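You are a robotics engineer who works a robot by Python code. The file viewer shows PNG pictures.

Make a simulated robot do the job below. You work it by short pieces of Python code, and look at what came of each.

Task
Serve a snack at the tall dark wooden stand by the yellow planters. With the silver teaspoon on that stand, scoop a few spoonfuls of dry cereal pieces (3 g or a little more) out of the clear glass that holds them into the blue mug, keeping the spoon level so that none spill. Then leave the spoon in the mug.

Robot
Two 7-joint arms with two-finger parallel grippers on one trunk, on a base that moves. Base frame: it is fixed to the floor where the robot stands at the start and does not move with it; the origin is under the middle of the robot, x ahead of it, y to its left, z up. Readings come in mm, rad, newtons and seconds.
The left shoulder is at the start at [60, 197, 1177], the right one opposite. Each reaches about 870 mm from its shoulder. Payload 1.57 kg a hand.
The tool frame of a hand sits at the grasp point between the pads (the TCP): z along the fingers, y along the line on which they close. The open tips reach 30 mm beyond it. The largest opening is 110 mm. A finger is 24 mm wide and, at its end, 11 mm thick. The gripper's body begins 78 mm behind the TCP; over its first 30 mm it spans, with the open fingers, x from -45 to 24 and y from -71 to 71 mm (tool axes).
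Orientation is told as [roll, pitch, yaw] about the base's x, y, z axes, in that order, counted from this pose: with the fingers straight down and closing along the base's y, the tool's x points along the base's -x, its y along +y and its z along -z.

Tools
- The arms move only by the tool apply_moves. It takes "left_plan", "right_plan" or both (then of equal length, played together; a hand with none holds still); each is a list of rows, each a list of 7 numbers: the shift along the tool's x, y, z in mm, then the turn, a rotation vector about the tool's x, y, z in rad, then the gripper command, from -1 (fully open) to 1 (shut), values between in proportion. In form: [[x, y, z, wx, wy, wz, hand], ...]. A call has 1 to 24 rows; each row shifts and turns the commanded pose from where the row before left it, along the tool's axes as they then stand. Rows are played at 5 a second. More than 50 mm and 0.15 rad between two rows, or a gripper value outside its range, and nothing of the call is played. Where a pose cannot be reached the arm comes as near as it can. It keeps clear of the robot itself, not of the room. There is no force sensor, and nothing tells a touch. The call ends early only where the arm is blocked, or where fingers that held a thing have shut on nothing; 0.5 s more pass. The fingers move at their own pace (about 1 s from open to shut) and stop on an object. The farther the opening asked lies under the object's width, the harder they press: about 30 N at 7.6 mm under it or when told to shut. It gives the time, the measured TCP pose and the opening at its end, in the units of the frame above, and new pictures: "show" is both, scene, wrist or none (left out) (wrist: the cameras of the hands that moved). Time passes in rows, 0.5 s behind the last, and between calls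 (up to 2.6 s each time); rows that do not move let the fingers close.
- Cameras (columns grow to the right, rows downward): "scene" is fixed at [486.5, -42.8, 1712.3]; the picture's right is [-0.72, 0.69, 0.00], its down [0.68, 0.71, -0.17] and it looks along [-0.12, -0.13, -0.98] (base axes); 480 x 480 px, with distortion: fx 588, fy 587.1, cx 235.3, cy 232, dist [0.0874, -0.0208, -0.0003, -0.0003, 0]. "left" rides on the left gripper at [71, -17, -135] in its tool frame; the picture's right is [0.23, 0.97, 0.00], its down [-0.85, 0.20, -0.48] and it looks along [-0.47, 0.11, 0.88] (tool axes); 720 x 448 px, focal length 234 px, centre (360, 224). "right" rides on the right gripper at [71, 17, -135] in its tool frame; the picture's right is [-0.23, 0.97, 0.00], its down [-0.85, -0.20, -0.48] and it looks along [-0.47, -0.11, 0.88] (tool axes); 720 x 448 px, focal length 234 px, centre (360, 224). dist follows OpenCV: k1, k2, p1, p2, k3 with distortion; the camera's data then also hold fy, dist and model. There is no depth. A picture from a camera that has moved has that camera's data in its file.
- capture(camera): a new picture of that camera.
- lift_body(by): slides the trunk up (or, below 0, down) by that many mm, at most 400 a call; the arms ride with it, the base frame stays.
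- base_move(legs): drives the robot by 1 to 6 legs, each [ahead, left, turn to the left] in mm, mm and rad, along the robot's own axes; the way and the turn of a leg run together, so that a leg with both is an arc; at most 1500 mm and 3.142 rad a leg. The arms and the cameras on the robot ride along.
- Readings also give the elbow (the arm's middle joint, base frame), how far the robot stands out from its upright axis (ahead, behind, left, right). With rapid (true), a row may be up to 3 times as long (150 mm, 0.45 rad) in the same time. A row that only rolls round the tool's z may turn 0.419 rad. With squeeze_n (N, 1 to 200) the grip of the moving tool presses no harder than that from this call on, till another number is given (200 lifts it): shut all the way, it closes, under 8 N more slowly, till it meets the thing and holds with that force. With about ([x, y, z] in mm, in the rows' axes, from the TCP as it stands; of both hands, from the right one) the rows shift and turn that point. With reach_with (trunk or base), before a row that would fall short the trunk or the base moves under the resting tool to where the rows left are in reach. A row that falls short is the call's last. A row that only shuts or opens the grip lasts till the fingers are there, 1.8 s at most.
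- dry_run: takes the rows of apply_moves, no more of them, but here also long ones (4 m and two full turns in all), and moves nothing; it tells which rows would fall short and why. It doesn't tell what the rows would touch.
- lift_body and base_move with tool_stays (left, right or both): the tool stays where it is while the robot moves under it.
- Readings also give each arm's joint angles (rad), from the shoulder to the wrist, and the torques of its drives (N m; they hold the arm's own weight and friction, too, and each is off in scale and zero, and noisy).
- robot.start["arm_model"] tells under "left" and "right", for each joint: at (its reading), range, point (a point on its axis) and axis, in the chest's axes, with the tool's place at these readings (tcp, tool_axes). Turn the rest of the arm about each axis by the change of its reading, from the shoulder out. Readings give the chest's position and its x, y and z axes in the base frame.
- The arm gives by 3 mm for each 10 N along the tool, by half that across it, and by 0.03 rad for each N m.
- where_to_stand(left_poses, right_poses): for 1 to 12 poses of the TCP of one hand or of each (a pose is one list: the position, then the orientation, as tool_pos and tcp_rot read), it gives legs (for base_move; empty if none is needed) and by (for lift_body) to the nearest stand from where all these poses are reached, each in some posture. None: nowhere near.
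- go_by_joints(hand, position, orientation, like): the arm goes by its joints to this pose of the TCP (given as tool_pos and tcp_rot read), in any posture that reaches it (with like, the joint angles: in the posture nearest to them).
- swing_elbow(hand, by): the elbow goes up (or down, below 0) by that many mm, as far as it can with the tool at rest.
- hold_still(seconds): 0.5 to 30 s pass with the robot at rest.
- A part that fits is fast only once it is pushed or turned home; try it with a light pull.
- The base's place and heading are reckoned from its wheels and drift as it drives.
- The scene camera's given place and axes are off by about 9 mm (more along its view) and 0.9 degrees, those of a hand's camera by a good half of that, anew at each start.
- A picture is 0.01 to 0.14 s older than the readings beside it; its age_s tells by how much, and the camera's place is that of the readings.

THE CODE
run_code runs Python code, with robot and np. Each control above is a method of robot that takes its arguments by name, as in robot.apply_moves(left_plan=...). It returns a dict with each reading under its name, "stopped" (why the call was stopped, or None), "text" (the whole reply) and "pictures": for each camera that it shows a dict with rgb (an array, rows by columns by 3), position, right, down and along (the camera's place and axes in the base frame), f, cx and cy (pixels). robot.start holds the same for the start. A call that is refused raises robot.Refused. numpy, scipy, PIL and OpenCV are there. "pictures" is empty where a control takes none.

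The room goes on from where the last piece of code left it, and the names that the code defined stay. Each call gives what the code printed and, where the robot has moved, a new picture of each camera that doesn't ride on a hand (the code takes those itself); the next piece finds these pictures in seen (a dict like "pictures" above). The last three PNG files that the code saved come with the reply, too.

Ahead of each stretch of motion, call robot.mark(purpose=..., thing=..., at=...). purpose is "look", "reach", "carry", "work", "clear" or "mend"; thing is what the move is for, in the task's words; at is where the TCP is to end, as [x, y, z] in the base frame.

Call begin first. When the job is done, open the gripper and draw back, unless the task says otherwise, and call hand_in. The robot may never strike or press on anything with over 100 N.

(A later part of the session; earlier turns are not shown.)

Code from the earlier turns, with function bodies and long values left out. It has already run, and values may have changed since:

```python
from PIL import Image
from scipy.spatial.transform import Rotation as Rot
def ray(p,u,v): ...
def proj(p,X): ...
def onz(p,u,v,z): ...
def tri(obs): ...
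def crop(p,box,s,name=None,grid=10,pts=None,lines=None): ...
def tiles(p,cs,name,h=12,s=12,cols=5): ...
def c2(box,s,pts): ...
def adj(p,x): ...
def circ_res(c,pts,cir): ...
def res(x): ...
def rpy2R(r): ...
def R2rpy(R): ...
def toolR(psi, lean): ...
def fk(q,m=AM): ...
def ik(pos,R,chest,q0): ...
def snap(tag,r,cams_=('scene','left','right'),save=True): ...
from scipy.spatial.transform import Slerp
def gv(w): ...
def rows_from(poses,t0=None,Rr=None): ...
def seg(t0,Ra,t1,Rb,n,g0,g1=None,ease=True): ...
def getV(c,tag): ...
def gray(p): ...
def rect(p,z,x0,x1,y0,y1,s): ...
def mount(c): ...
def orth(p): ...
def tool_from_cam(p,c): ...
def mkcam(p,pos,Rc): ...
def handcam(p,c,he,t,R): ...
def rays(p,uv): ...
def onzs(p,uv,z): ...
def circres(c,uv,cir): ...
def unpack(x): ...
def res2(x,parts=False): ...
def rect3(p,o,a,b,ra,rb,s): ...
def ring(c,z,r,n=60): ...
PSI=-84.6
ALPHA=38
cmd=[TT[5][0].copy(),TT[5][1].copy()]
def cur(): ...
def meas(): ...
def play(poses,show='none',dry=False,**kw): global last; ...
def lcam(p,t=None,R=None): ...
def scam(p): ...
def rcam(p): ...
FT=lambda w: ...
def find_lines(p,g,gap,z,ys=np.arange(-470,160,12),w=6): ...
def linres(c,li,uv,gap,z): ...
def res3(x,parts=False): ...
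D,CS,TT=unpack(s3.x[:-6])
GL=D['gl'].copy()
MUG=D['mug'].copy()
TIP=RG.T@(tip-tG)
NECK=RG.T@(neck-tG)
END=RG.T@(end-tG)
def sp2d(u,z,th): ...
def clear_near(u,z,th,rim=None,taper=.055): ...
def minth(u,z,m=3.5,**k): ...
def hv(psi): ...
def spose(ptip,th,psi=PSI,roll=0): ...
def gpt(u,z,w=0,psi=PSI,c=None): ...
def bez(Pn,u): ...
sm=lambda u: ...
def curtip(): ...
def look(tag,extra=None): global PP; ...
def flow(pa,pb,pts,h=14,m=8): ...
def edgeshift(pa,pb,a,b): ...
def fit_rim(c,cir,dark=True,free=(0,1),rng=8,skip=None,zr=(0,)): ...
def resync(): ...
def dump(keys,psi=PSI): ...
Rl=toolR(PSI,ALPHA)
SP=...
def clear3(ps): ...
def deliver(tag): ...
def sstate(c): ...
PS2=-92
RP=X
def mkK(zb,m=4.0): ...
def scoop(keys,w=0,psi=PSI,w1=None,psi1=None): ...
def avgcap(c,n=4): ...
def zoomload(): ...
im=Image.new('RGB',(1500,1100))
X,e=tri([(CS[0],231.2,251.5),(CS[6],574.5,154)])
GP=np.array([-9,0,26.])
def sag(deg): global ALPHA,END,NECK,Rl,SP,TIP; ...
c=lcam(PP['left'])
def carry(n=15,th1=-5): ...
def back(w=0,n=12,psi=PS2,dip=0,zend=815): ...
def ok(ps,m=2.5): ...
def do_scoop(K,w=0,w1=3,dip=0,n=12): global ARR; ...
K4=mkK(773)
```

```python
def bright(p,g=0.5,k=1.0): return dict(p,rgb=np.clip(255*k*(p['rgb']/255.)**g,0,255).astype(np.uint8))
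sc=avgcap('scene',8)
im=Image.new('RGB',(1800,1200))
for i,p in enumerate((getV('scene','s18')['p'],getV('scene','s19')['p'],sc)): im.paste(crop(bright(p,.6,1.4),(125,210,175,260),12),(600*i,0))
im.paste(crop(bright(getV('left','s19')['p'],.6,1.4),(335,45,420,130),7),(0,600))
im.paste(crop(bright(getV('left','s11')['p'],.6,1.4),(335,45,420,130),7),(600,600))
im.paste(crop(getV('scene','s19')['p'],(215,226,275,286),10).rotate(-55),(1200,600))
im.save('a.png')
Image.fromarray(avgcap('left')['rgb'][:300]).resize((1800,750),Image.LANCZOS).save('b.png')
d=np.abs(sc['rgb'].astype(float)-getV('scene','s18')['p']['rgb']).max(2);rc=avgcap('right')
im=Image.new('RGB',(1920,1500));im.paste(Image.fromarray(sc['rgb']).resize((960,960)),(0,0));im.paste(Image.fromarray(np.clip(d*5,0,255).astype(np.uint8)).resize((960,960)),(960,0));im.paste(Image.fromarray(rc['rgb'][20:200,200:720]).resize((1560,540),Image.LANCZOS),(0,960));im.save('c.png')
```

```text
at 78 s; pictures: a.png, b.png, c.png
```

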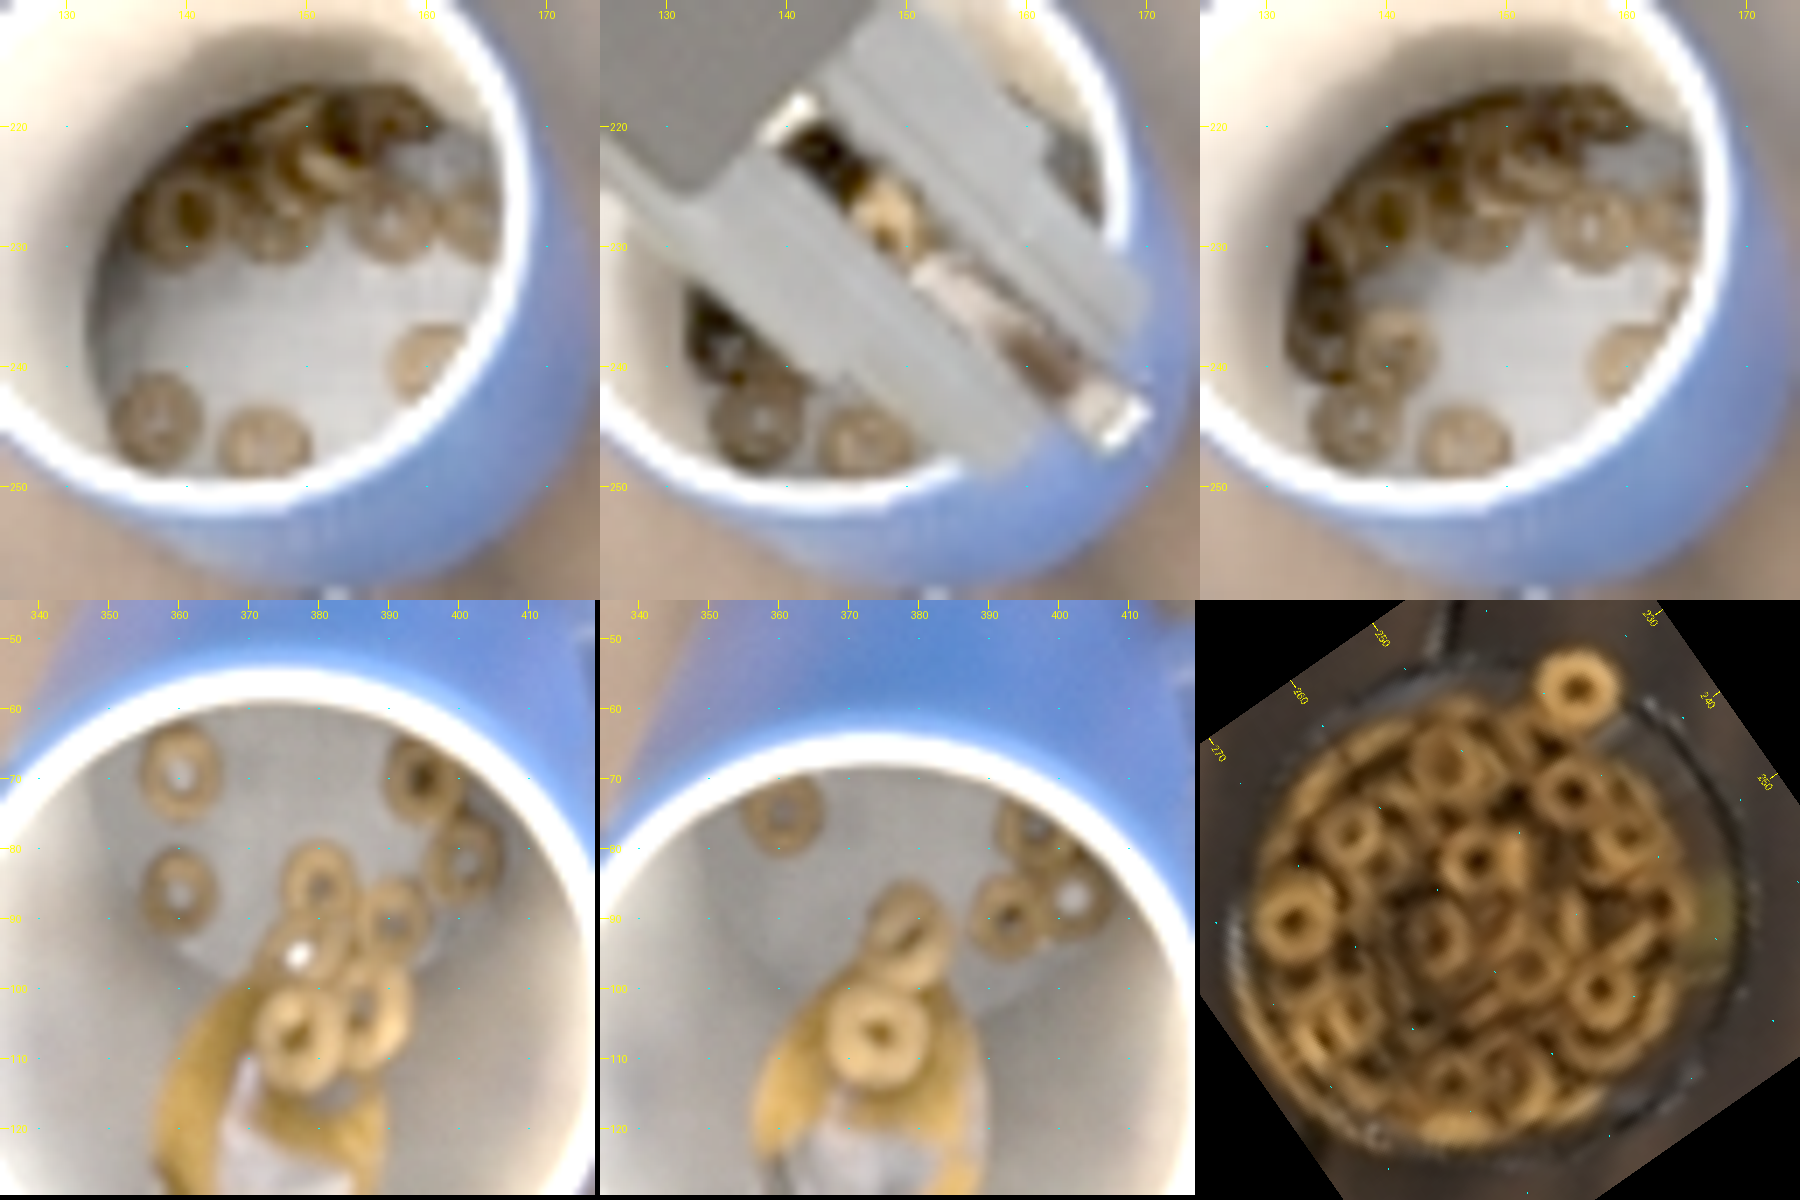

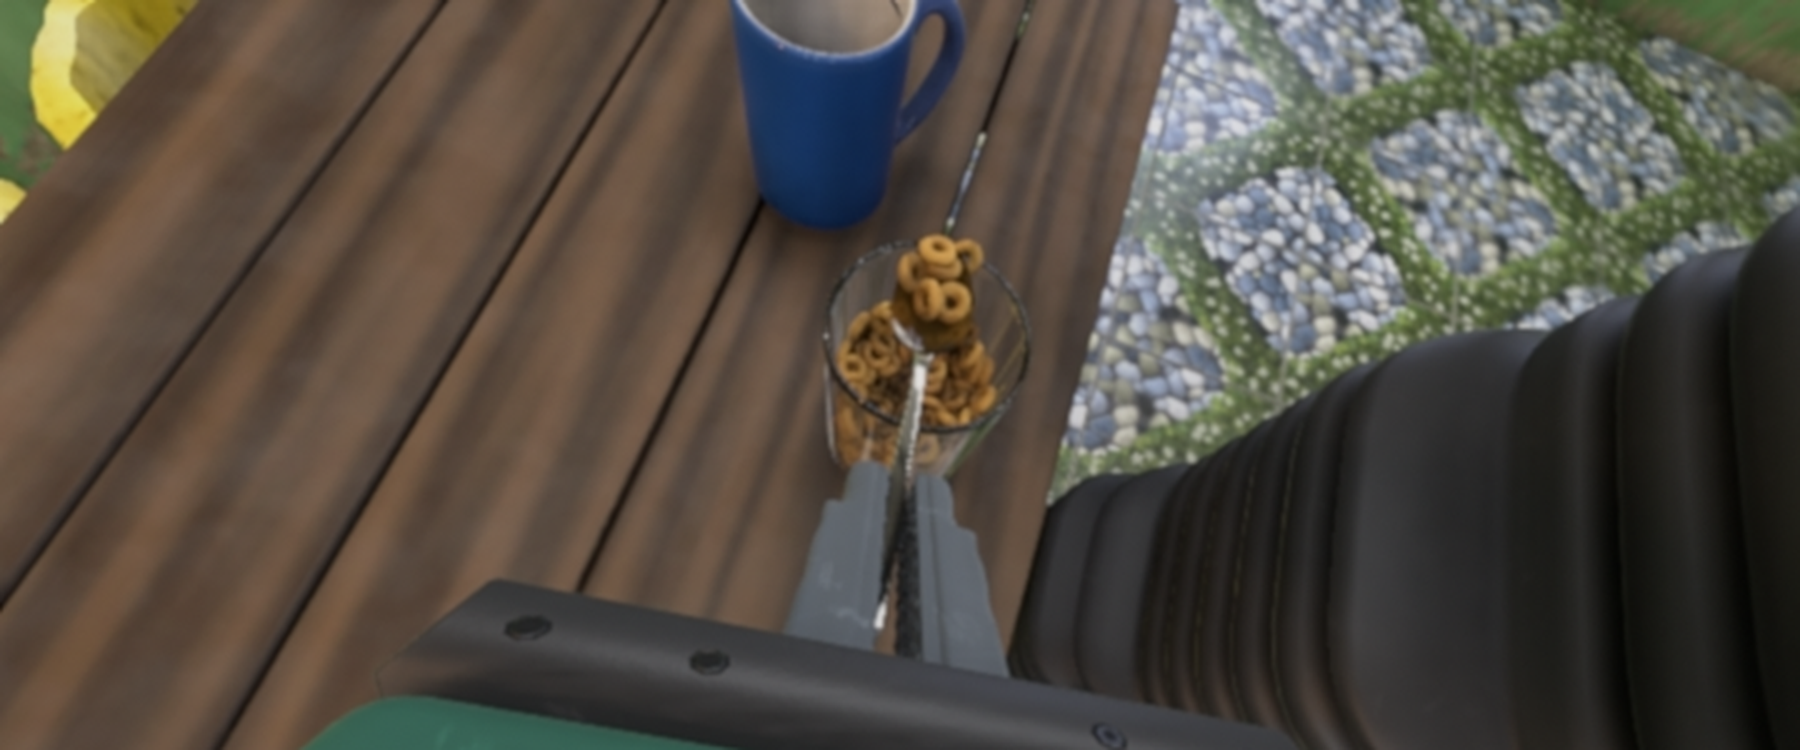

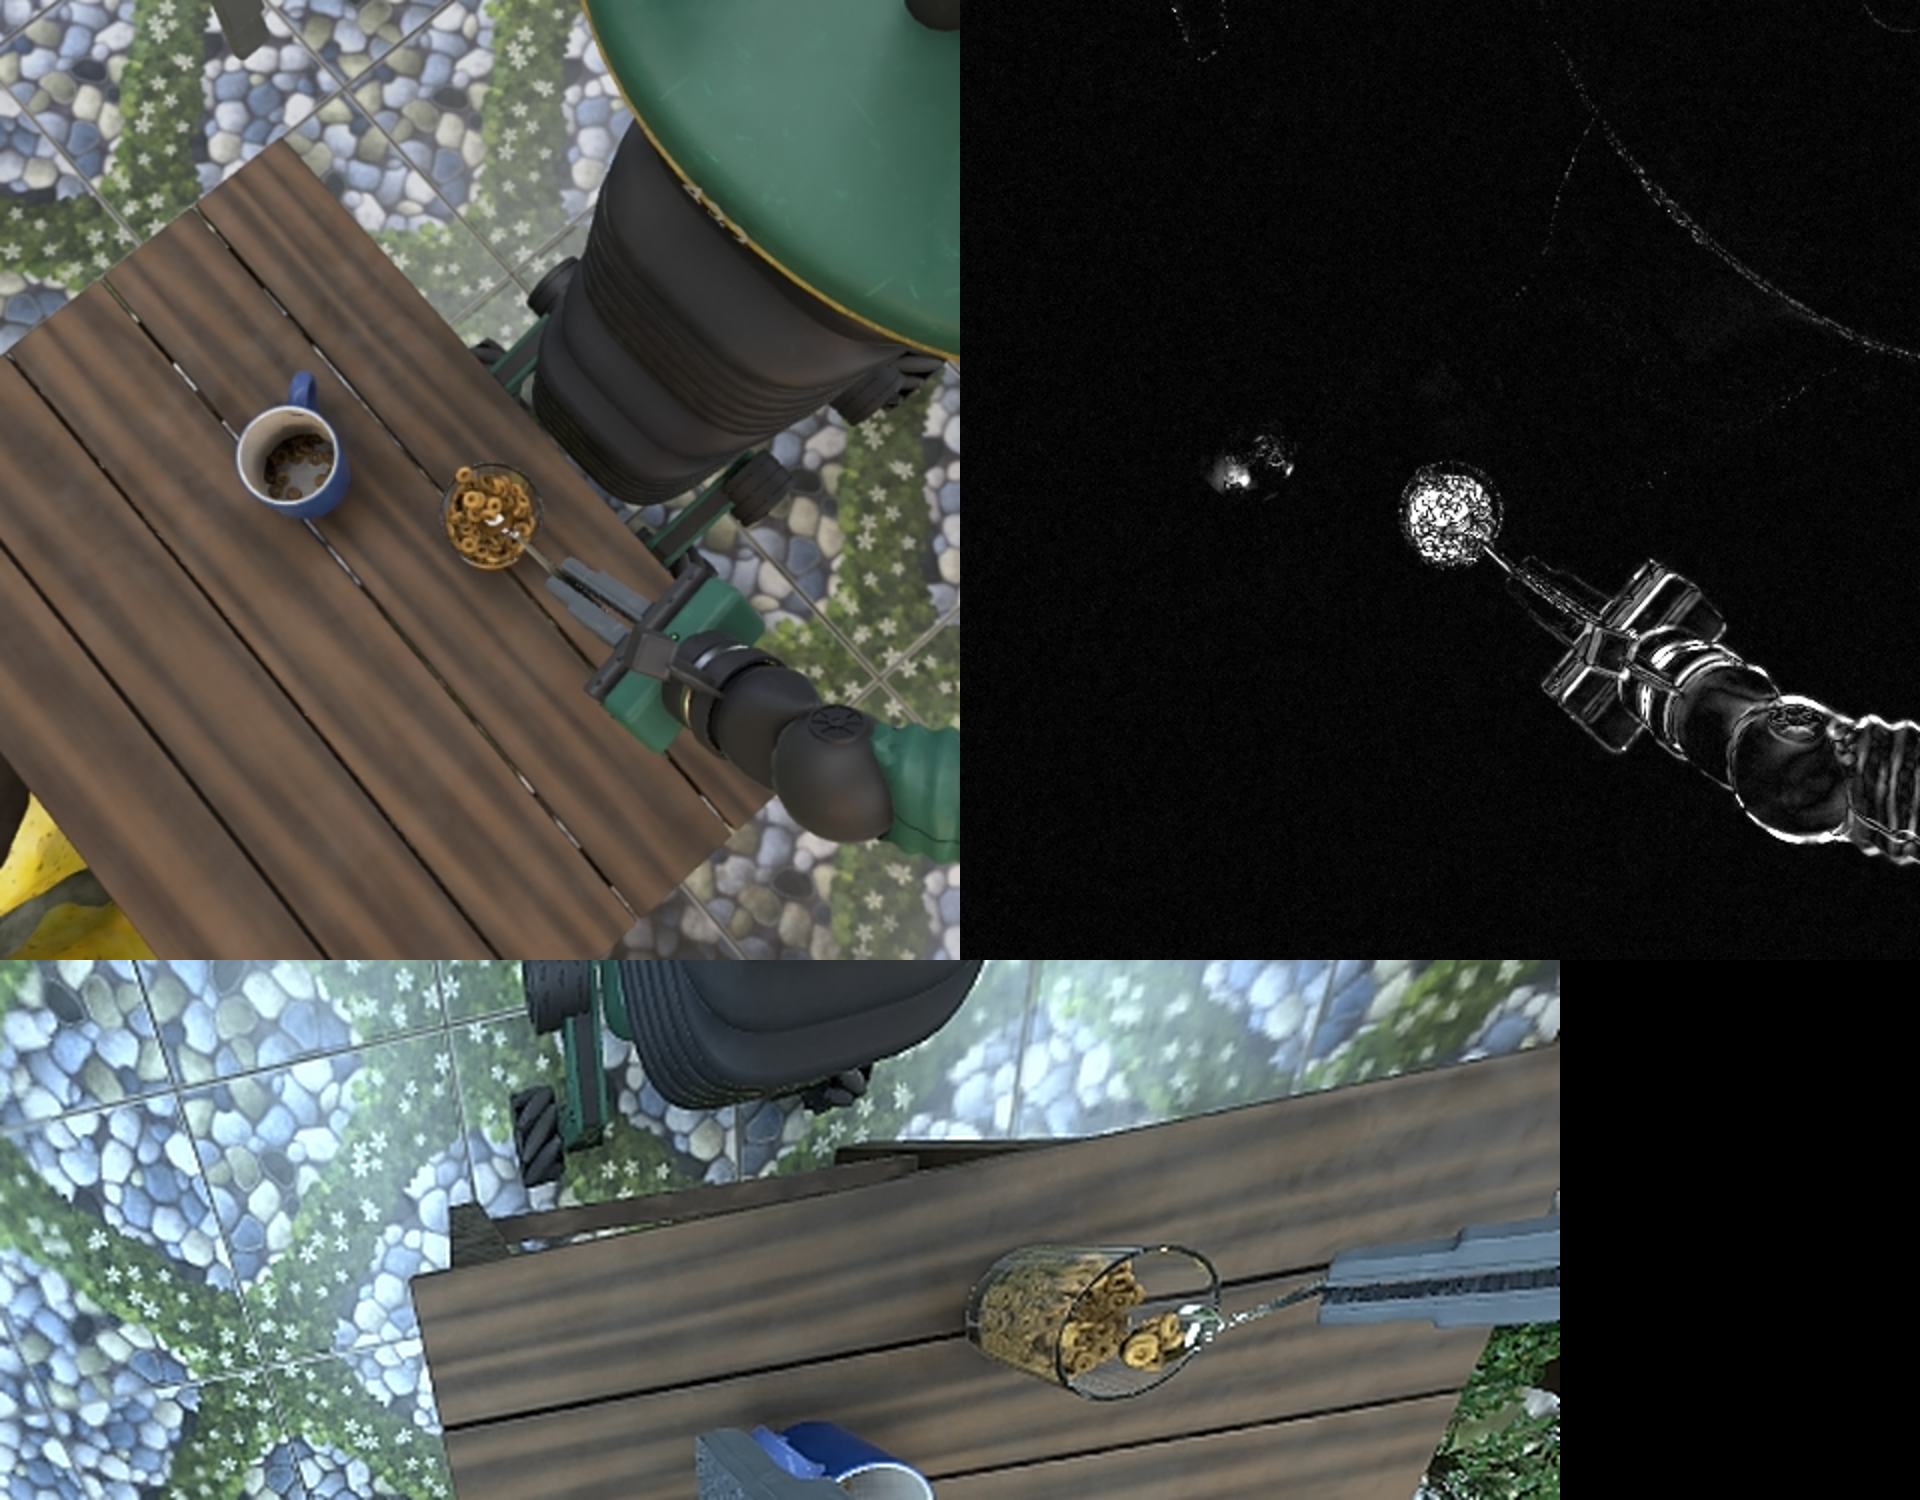

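```python
KD=[(0,20,861,-2),(2,18,849,6),(4,16,836,18),(6,12,825,33),(8,8,815,48),(10,3,810,61),(11,1,810,66),(12,1,822,67)]
deliver('s21')
```

```text
sync [0.259 0.48  0.465] [-0.549 -0.07   0.663]
{'g': 14.3, 'm': 15.8}
15 rows; max step 15.9 0.02
stopped None t 82.4 pos [ 474.9 -158.   879.4] err [ 0.368 -1.167  1.065] [ 0.003 -0.001 -0.002] open 7.0 q [0.693, 1.447, 1.117, 1.819, -1.004, 0.478, 2.347] tau [-0.01, -10.45, 9.24, -0.43, 0.28, -0.52, -0.06] chest [-18.3, -137.8, 1178.4]
mug rim clearance 6.4
12 rows; max step 12.6 0.135
stopped None t 86.0 pos [ 481.6 -226.6  936.6] err [ 0.316  1.67  -0.115] [ 0.    -0.002  0.005] open 7.0 q [-0.447, 1.325, 0.782, 0.791, -1.018, 1.681, 2.7] tau [0.21, -14.85, 3.87, -4.51, -0.11, 0.63, -0.01] chest [-17.1, -139.4, 1174.4]
at 86 s; pictures: scene, b.png, c.png, a.png
```

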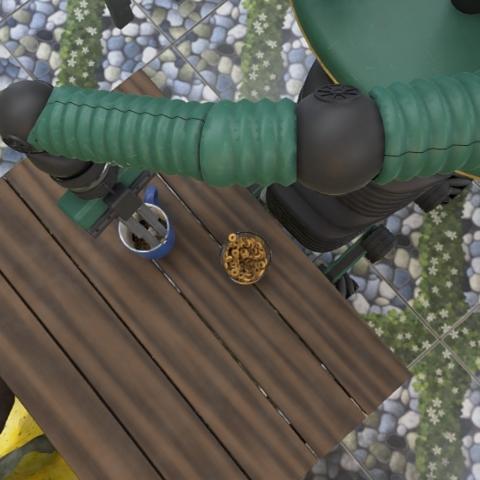

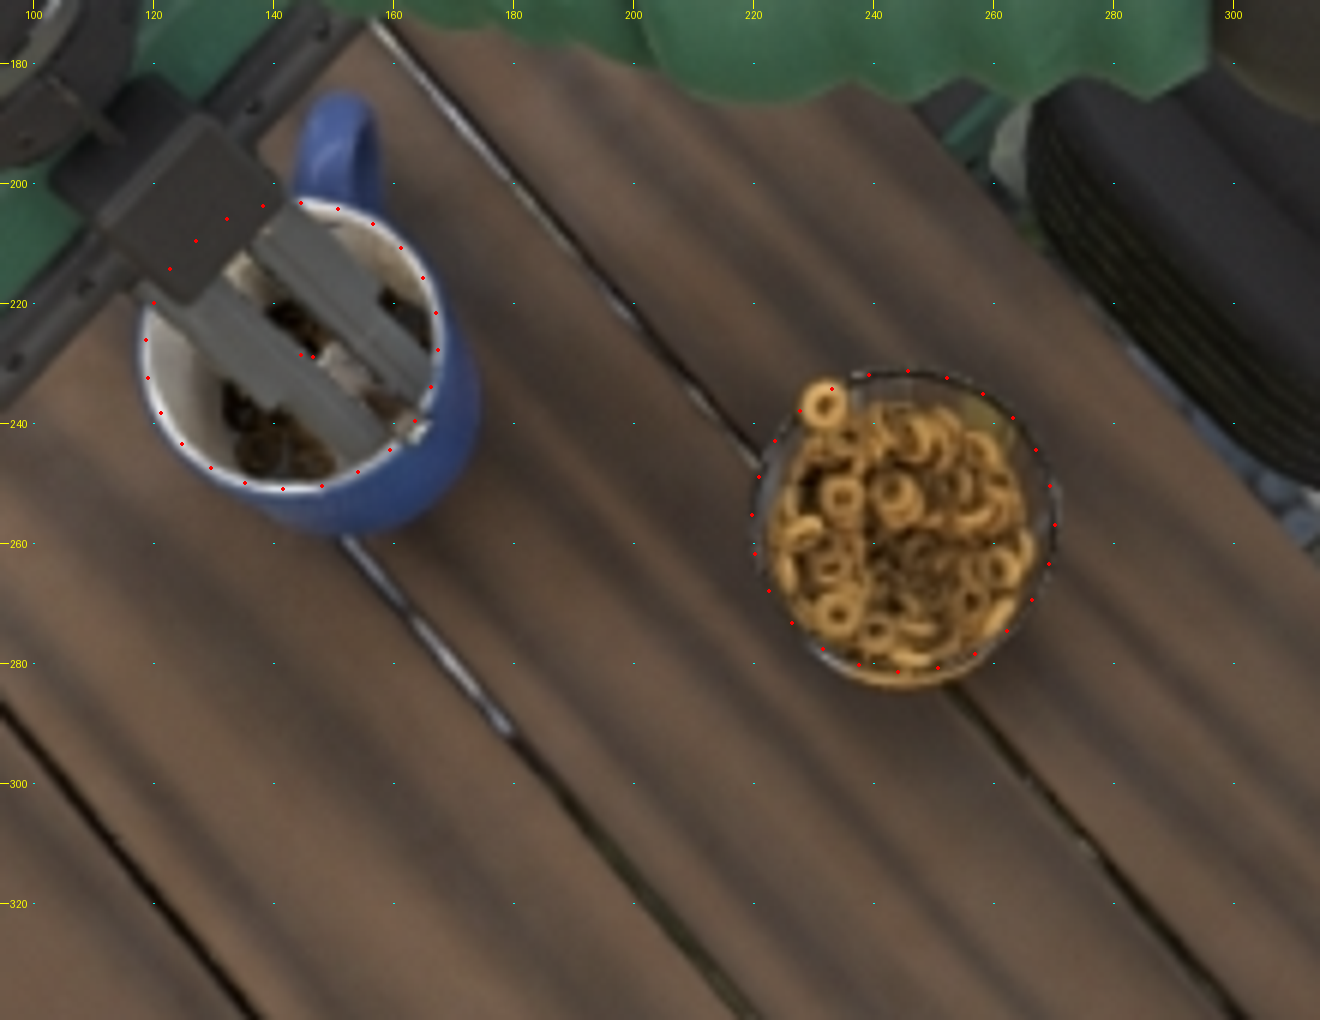

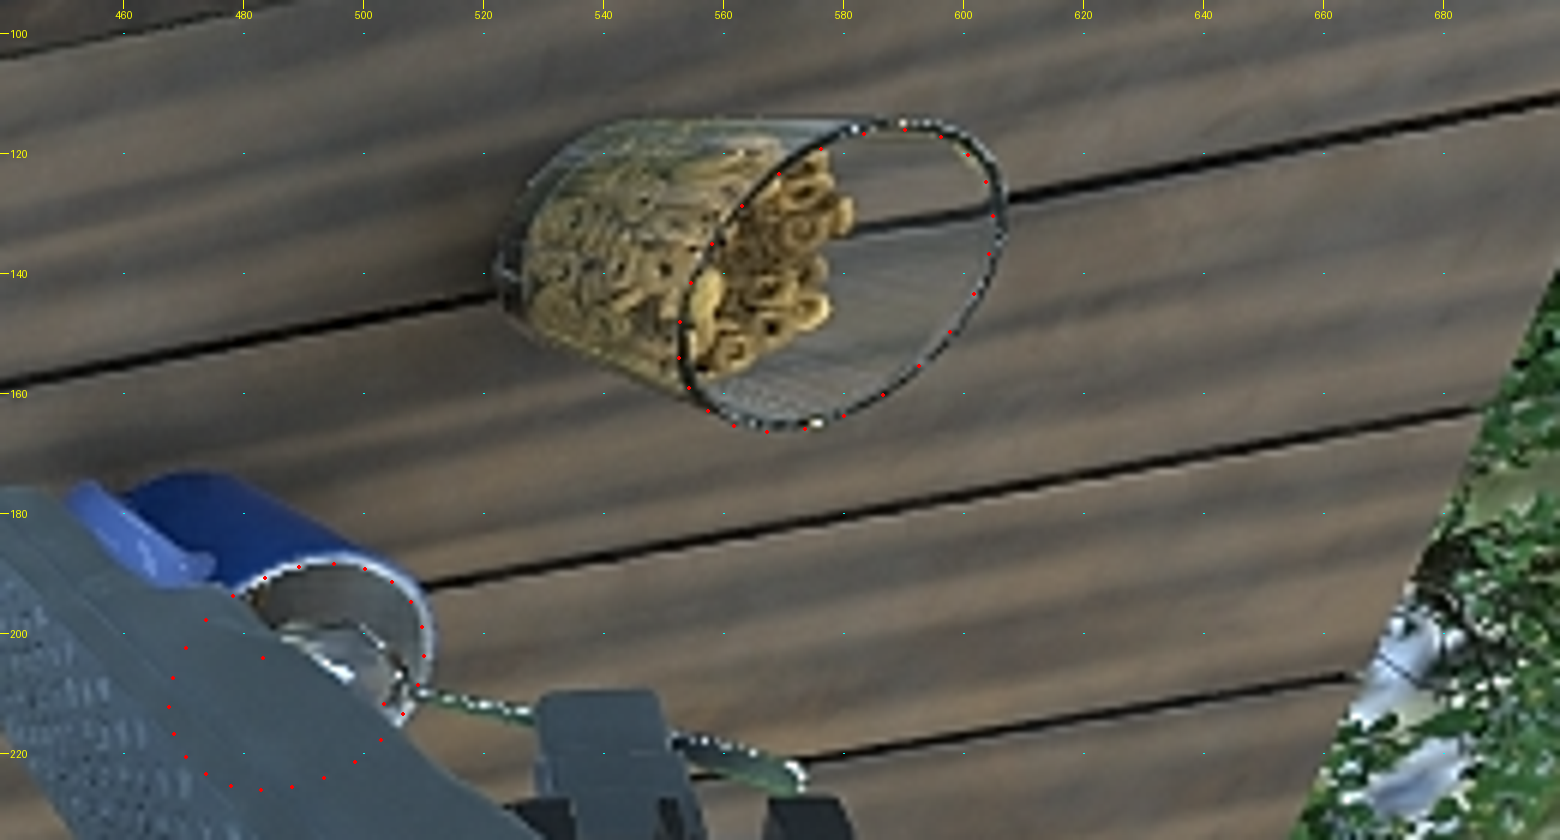

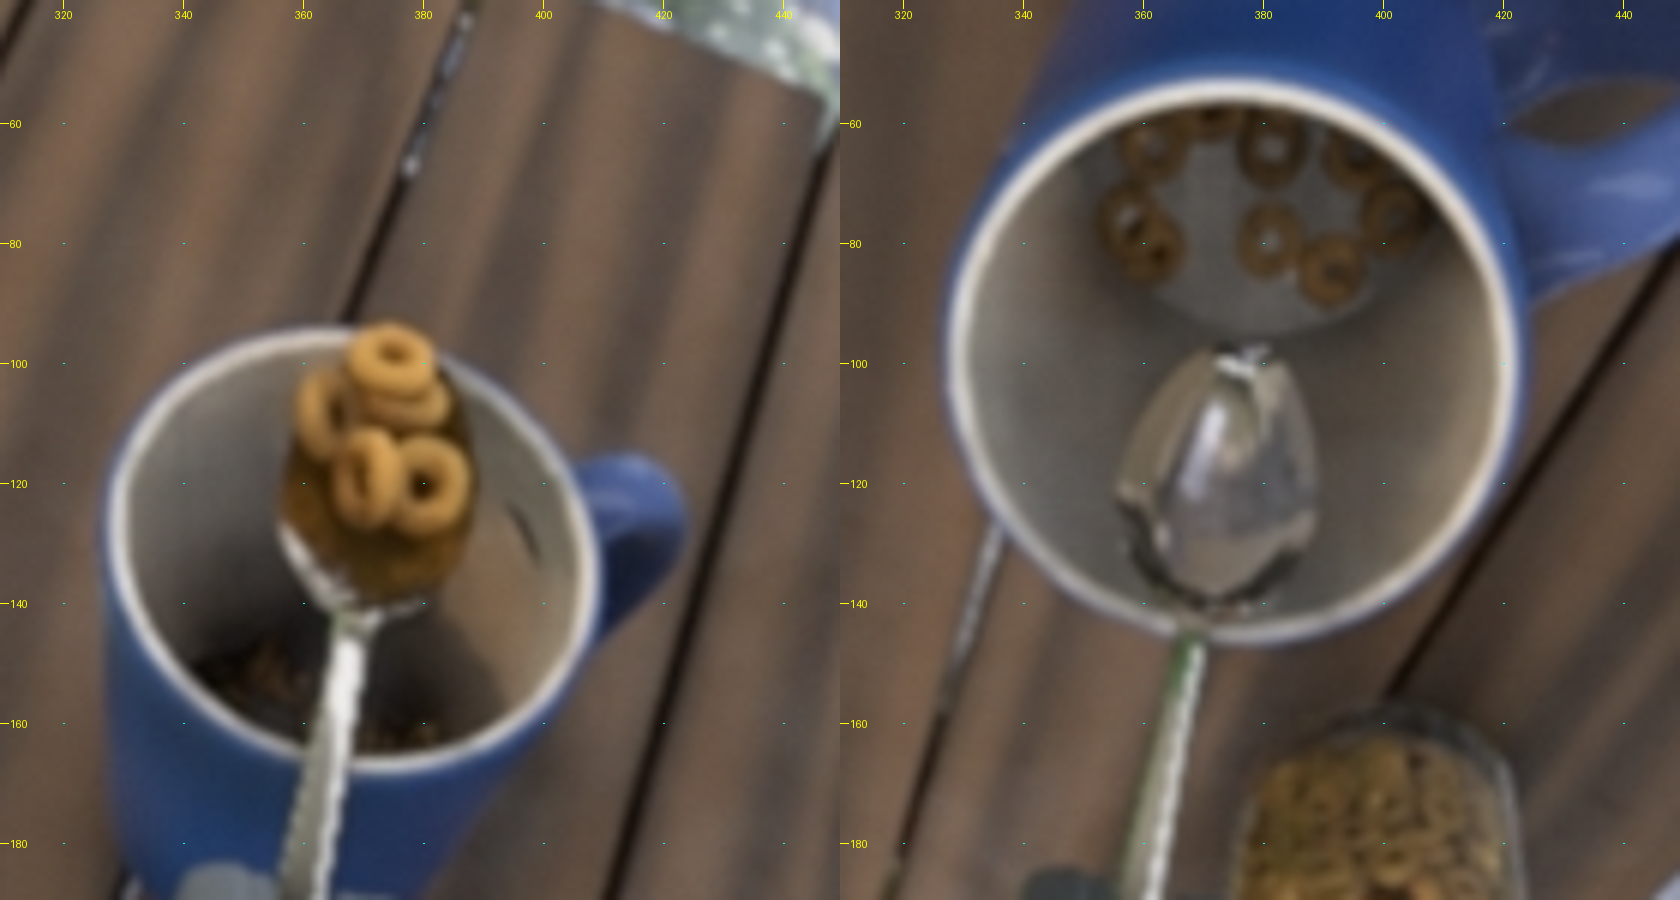

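```python
resync();sag(1.2);print(proj(lcam(PP['left']),[curtip(),cmd[0]+cmd[1]@NECK]))
flow(getV('scene','s11')['p'],PP['scene'],[(231,237)],h=4,m=3)
GL[:2]+=[-0.5,0.2];RP=RP+[-0.5,0.2,0]
rad=np.r_[(RP-GL[:3])[:2],0];rad/=np.linalg.norm(rad)
p0=curtip();p1=np.r_[GL[:2],849]+47*rad;Rb=toolR(PS2,ALPHA-68);sl=Slerp([0,1],Rot.from_matrix([cmd[1],Rb]));ps=[];n=9
for i in range(1,n+1):
    u=i/n;ue=.3*u+.7*sm(u);R=sl(min(ue,1)).as_matrix();p=bez([p0,p0+[0,0,55],p1+[12,-25,22],p1],ue);ps.append((p-R@TIP,R,1.0))
ok(ps)
robot.mark(purpose='carry',thing='silver teaspoon to the clear glass',at=[float(v) for v in ps[-1][0]])
r=play(ps);look('s22');resync()
FR=fit_rim(lcam(PP['left']),GL,rng=5,zr=range(-3,4));print('left',FR,fit_rim(lcam(PP['left']),GL,rng=5),'right',fit_rim(rcam(PP['right']),GL,rng=4))
crop(PP['left'],(320,70,450,200),9,'a.png',grid=10,pts=proj(lcam(PP['left']),np.vstack([[curtip(),RP],ring(GL,GL[2],GL[3],25)])))
crop(PP['right'],(530,110,630,180),12,'c.png',grid=10,pts=proj(CS[6],np.vstack([[curtip(),RP],ring(GL,GL[2],GL[3],25)])))
```

```text
sync [ 0.316  1.67  -0.115] [-0.634 -0.936 -0.245]
[[377.087  96.847]
 [369.848 139.833]]
(231, 237) 0.61 -0.12 0.91
{'g': 14.1, 'm': 15.6}
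9 rows; max step 25.5 0.02
stopped None t 88.2 pos [ 395.  -135.2  962.9] err [ 0.951  1.381 -1.665] [ 0.005 -0.002  0.002] open 7.0 q [-0.106, 0.934, 0.874, 1.698, -0.995, 1.412, 2.922] tau [-0.29, -10.89, 4.93, -3.96, -0.05, 0.71, -0.07] chest [-17.6, -139.2, 1176.0]
sync [ 0.951  1.381 -1.665] [-0.916  1.19  -2.156]
left [ 1.35  0.4  -2.    1.  ] [ 1.31  0.4  -1.4   0.  ] right [ 1.65 -0.2   0.8   0.  ]
at 88 s; pictures: scene, b.png, a.png, c.png
```

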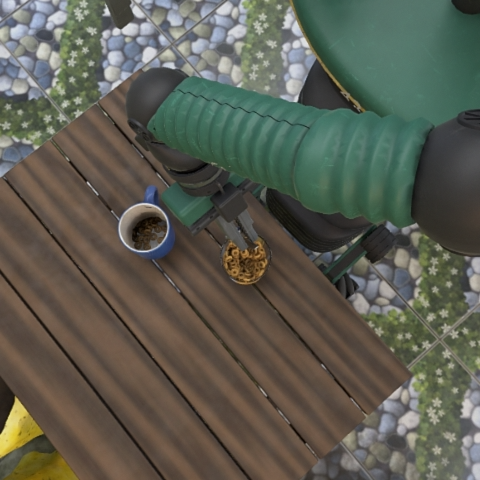

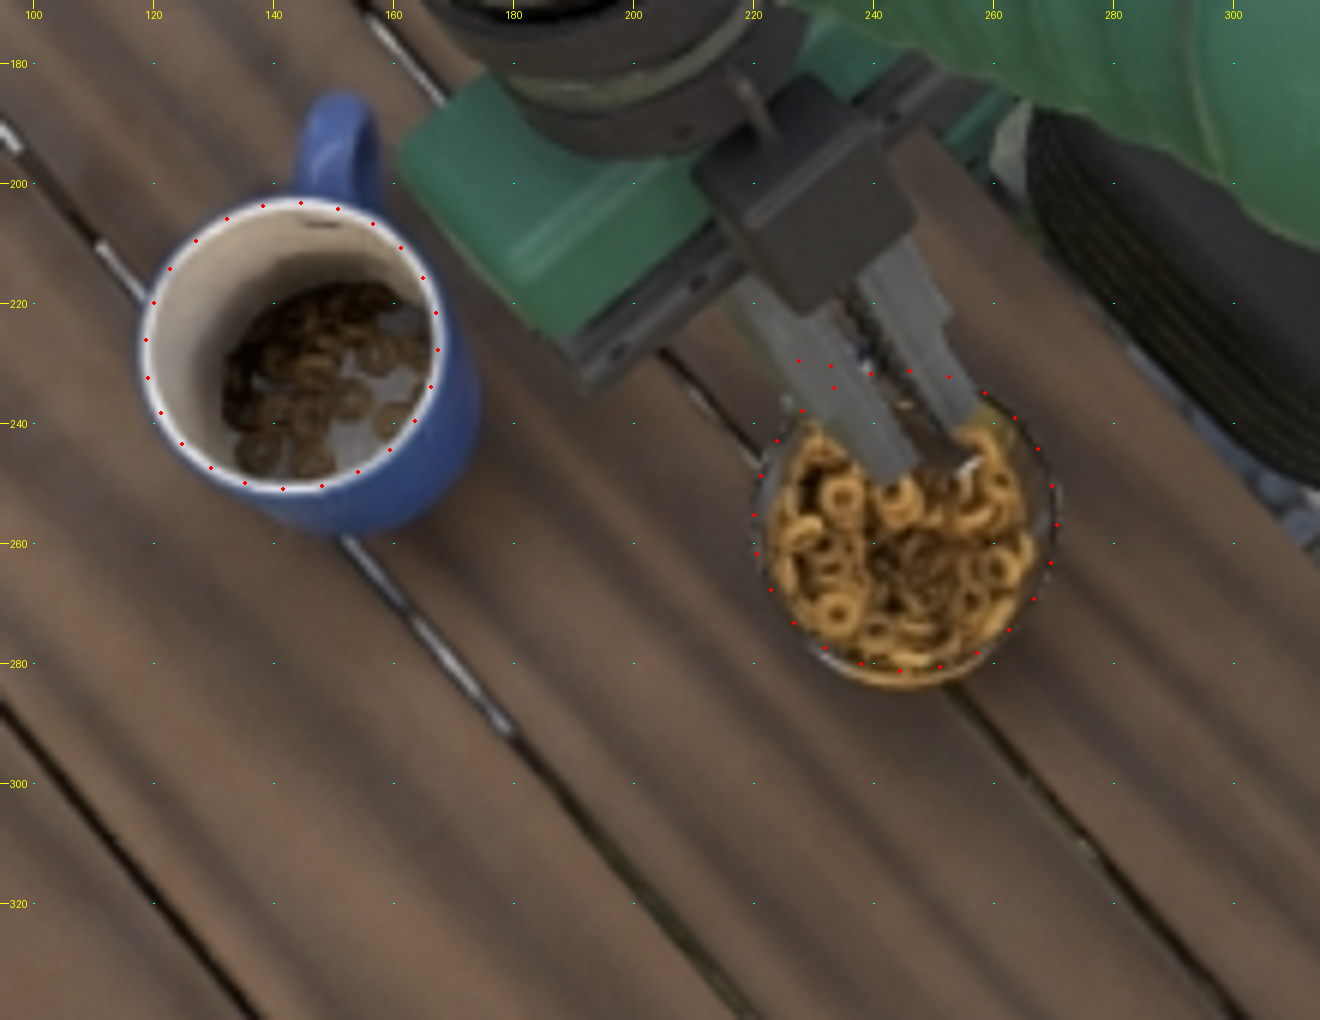

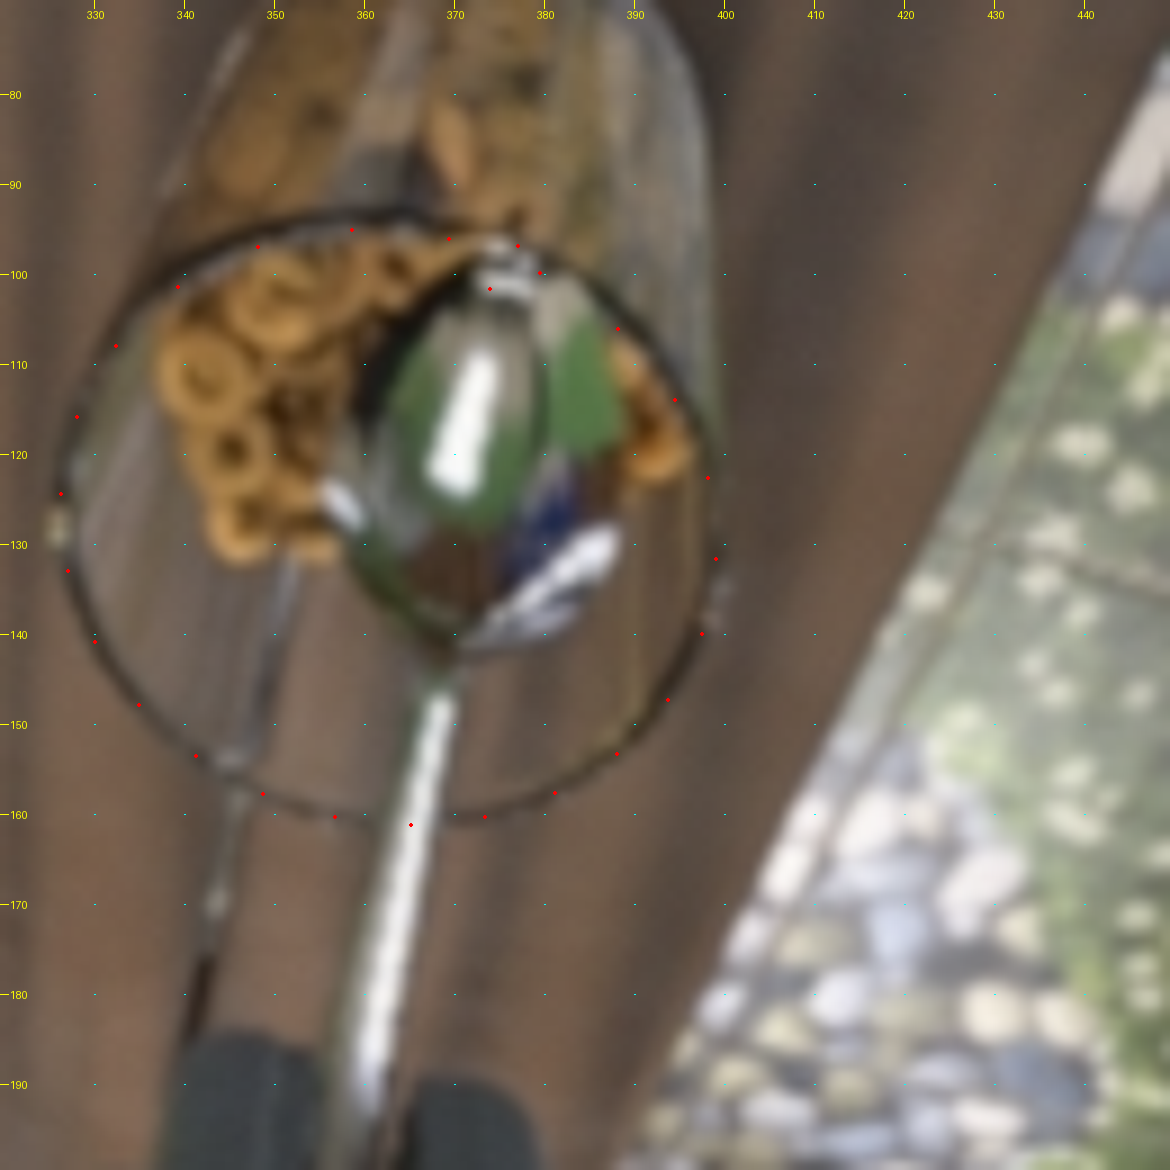

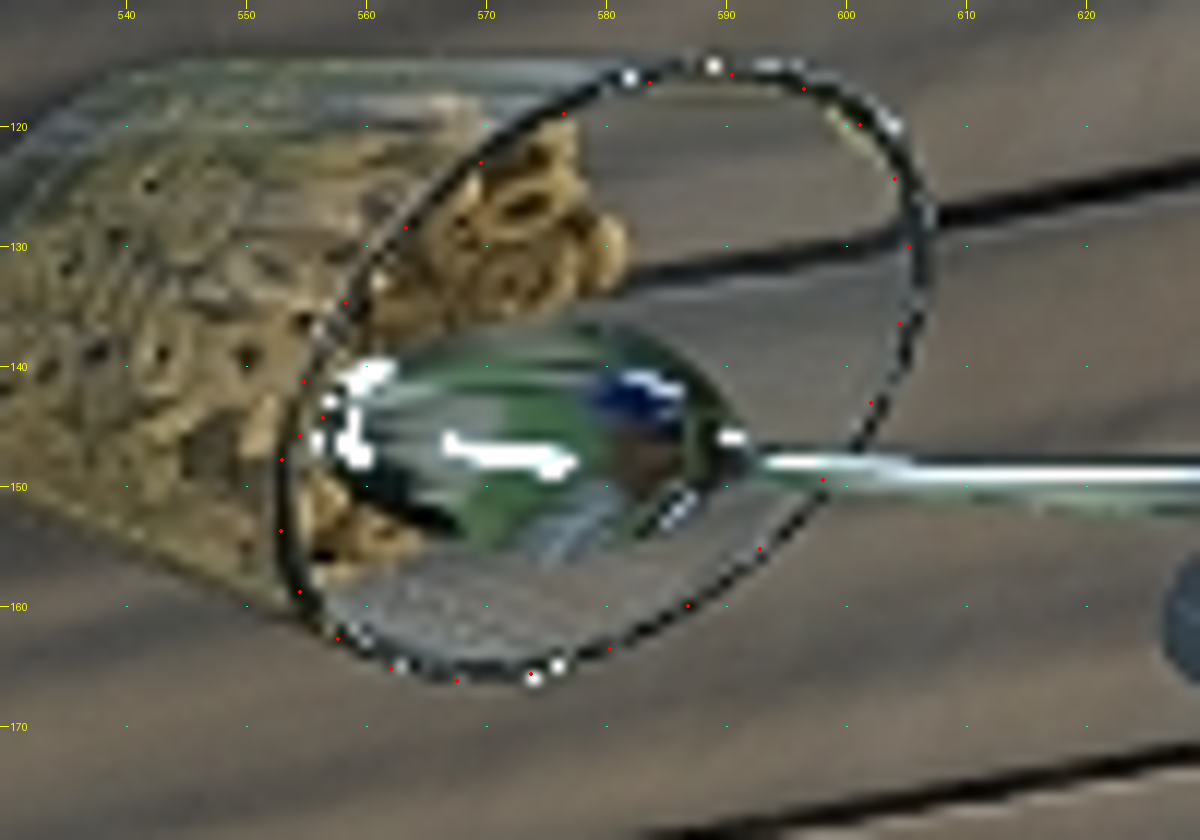

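```python
off=np.array([0.3,-1.3,0.2]);ps=[]
for r_,z in ((45,843.5),(41,840.5),(37,839.2),(33,837),(29,833),(22,827)): ps.append(spose(np.r_[GL[:2],z]+r_*rad+off,68,PS2))
pa=np.r_[GL[:2],827]+22*rad+off;pb_=gpt(-11,815,0,PS2)
for u in (.28,.6,.87,1): ps.append(spose(pa+(pb_-pa)*u,68,PS2))
ok(ps,1)
robot.mark(purpose='mend',thing='cereal piece on the rim of the clear glass',at=[float(v) for v in ps[-1][0]])
r=play(ps);look('s23');resync()
print('left',fit_rim(lcam(PP['left']),GL,rng=5,zr=range(-3,4)))
crop(PP['left'],(300,10,470,170),7,'a.png',grid=10,pts=proj(lcam(PP['left']),np.vstack([[curtip(),RP],ring(GL,GL[2],GL[3],25)])))
```

```text
{'g': 1.9, 'm': 86.9}
10 rows; max step 11.6 0.004
stopped None t 90.7 pos [402.  -79.8 931.2] err [ 0.764 -0.717  0.635] [-0.006 -0.002 -0.007] open 7.0 q [0.016, 0.929, 0.827, 1.833, -1.077, 1.281, 2.909] tau [-0.59, -10.91, 5.02, -3.56, -0.1, 0.69, 0.01] chest [-17.5, -139.1, 1176.1]
sync [ 0.764 -0.717  0.635] [-2.01  -0.589  1.842]
left [ 1.65 -0.4  -0.2   1.  ]
at 91 s; pictures: scene, b.png, c.png, a.png
```

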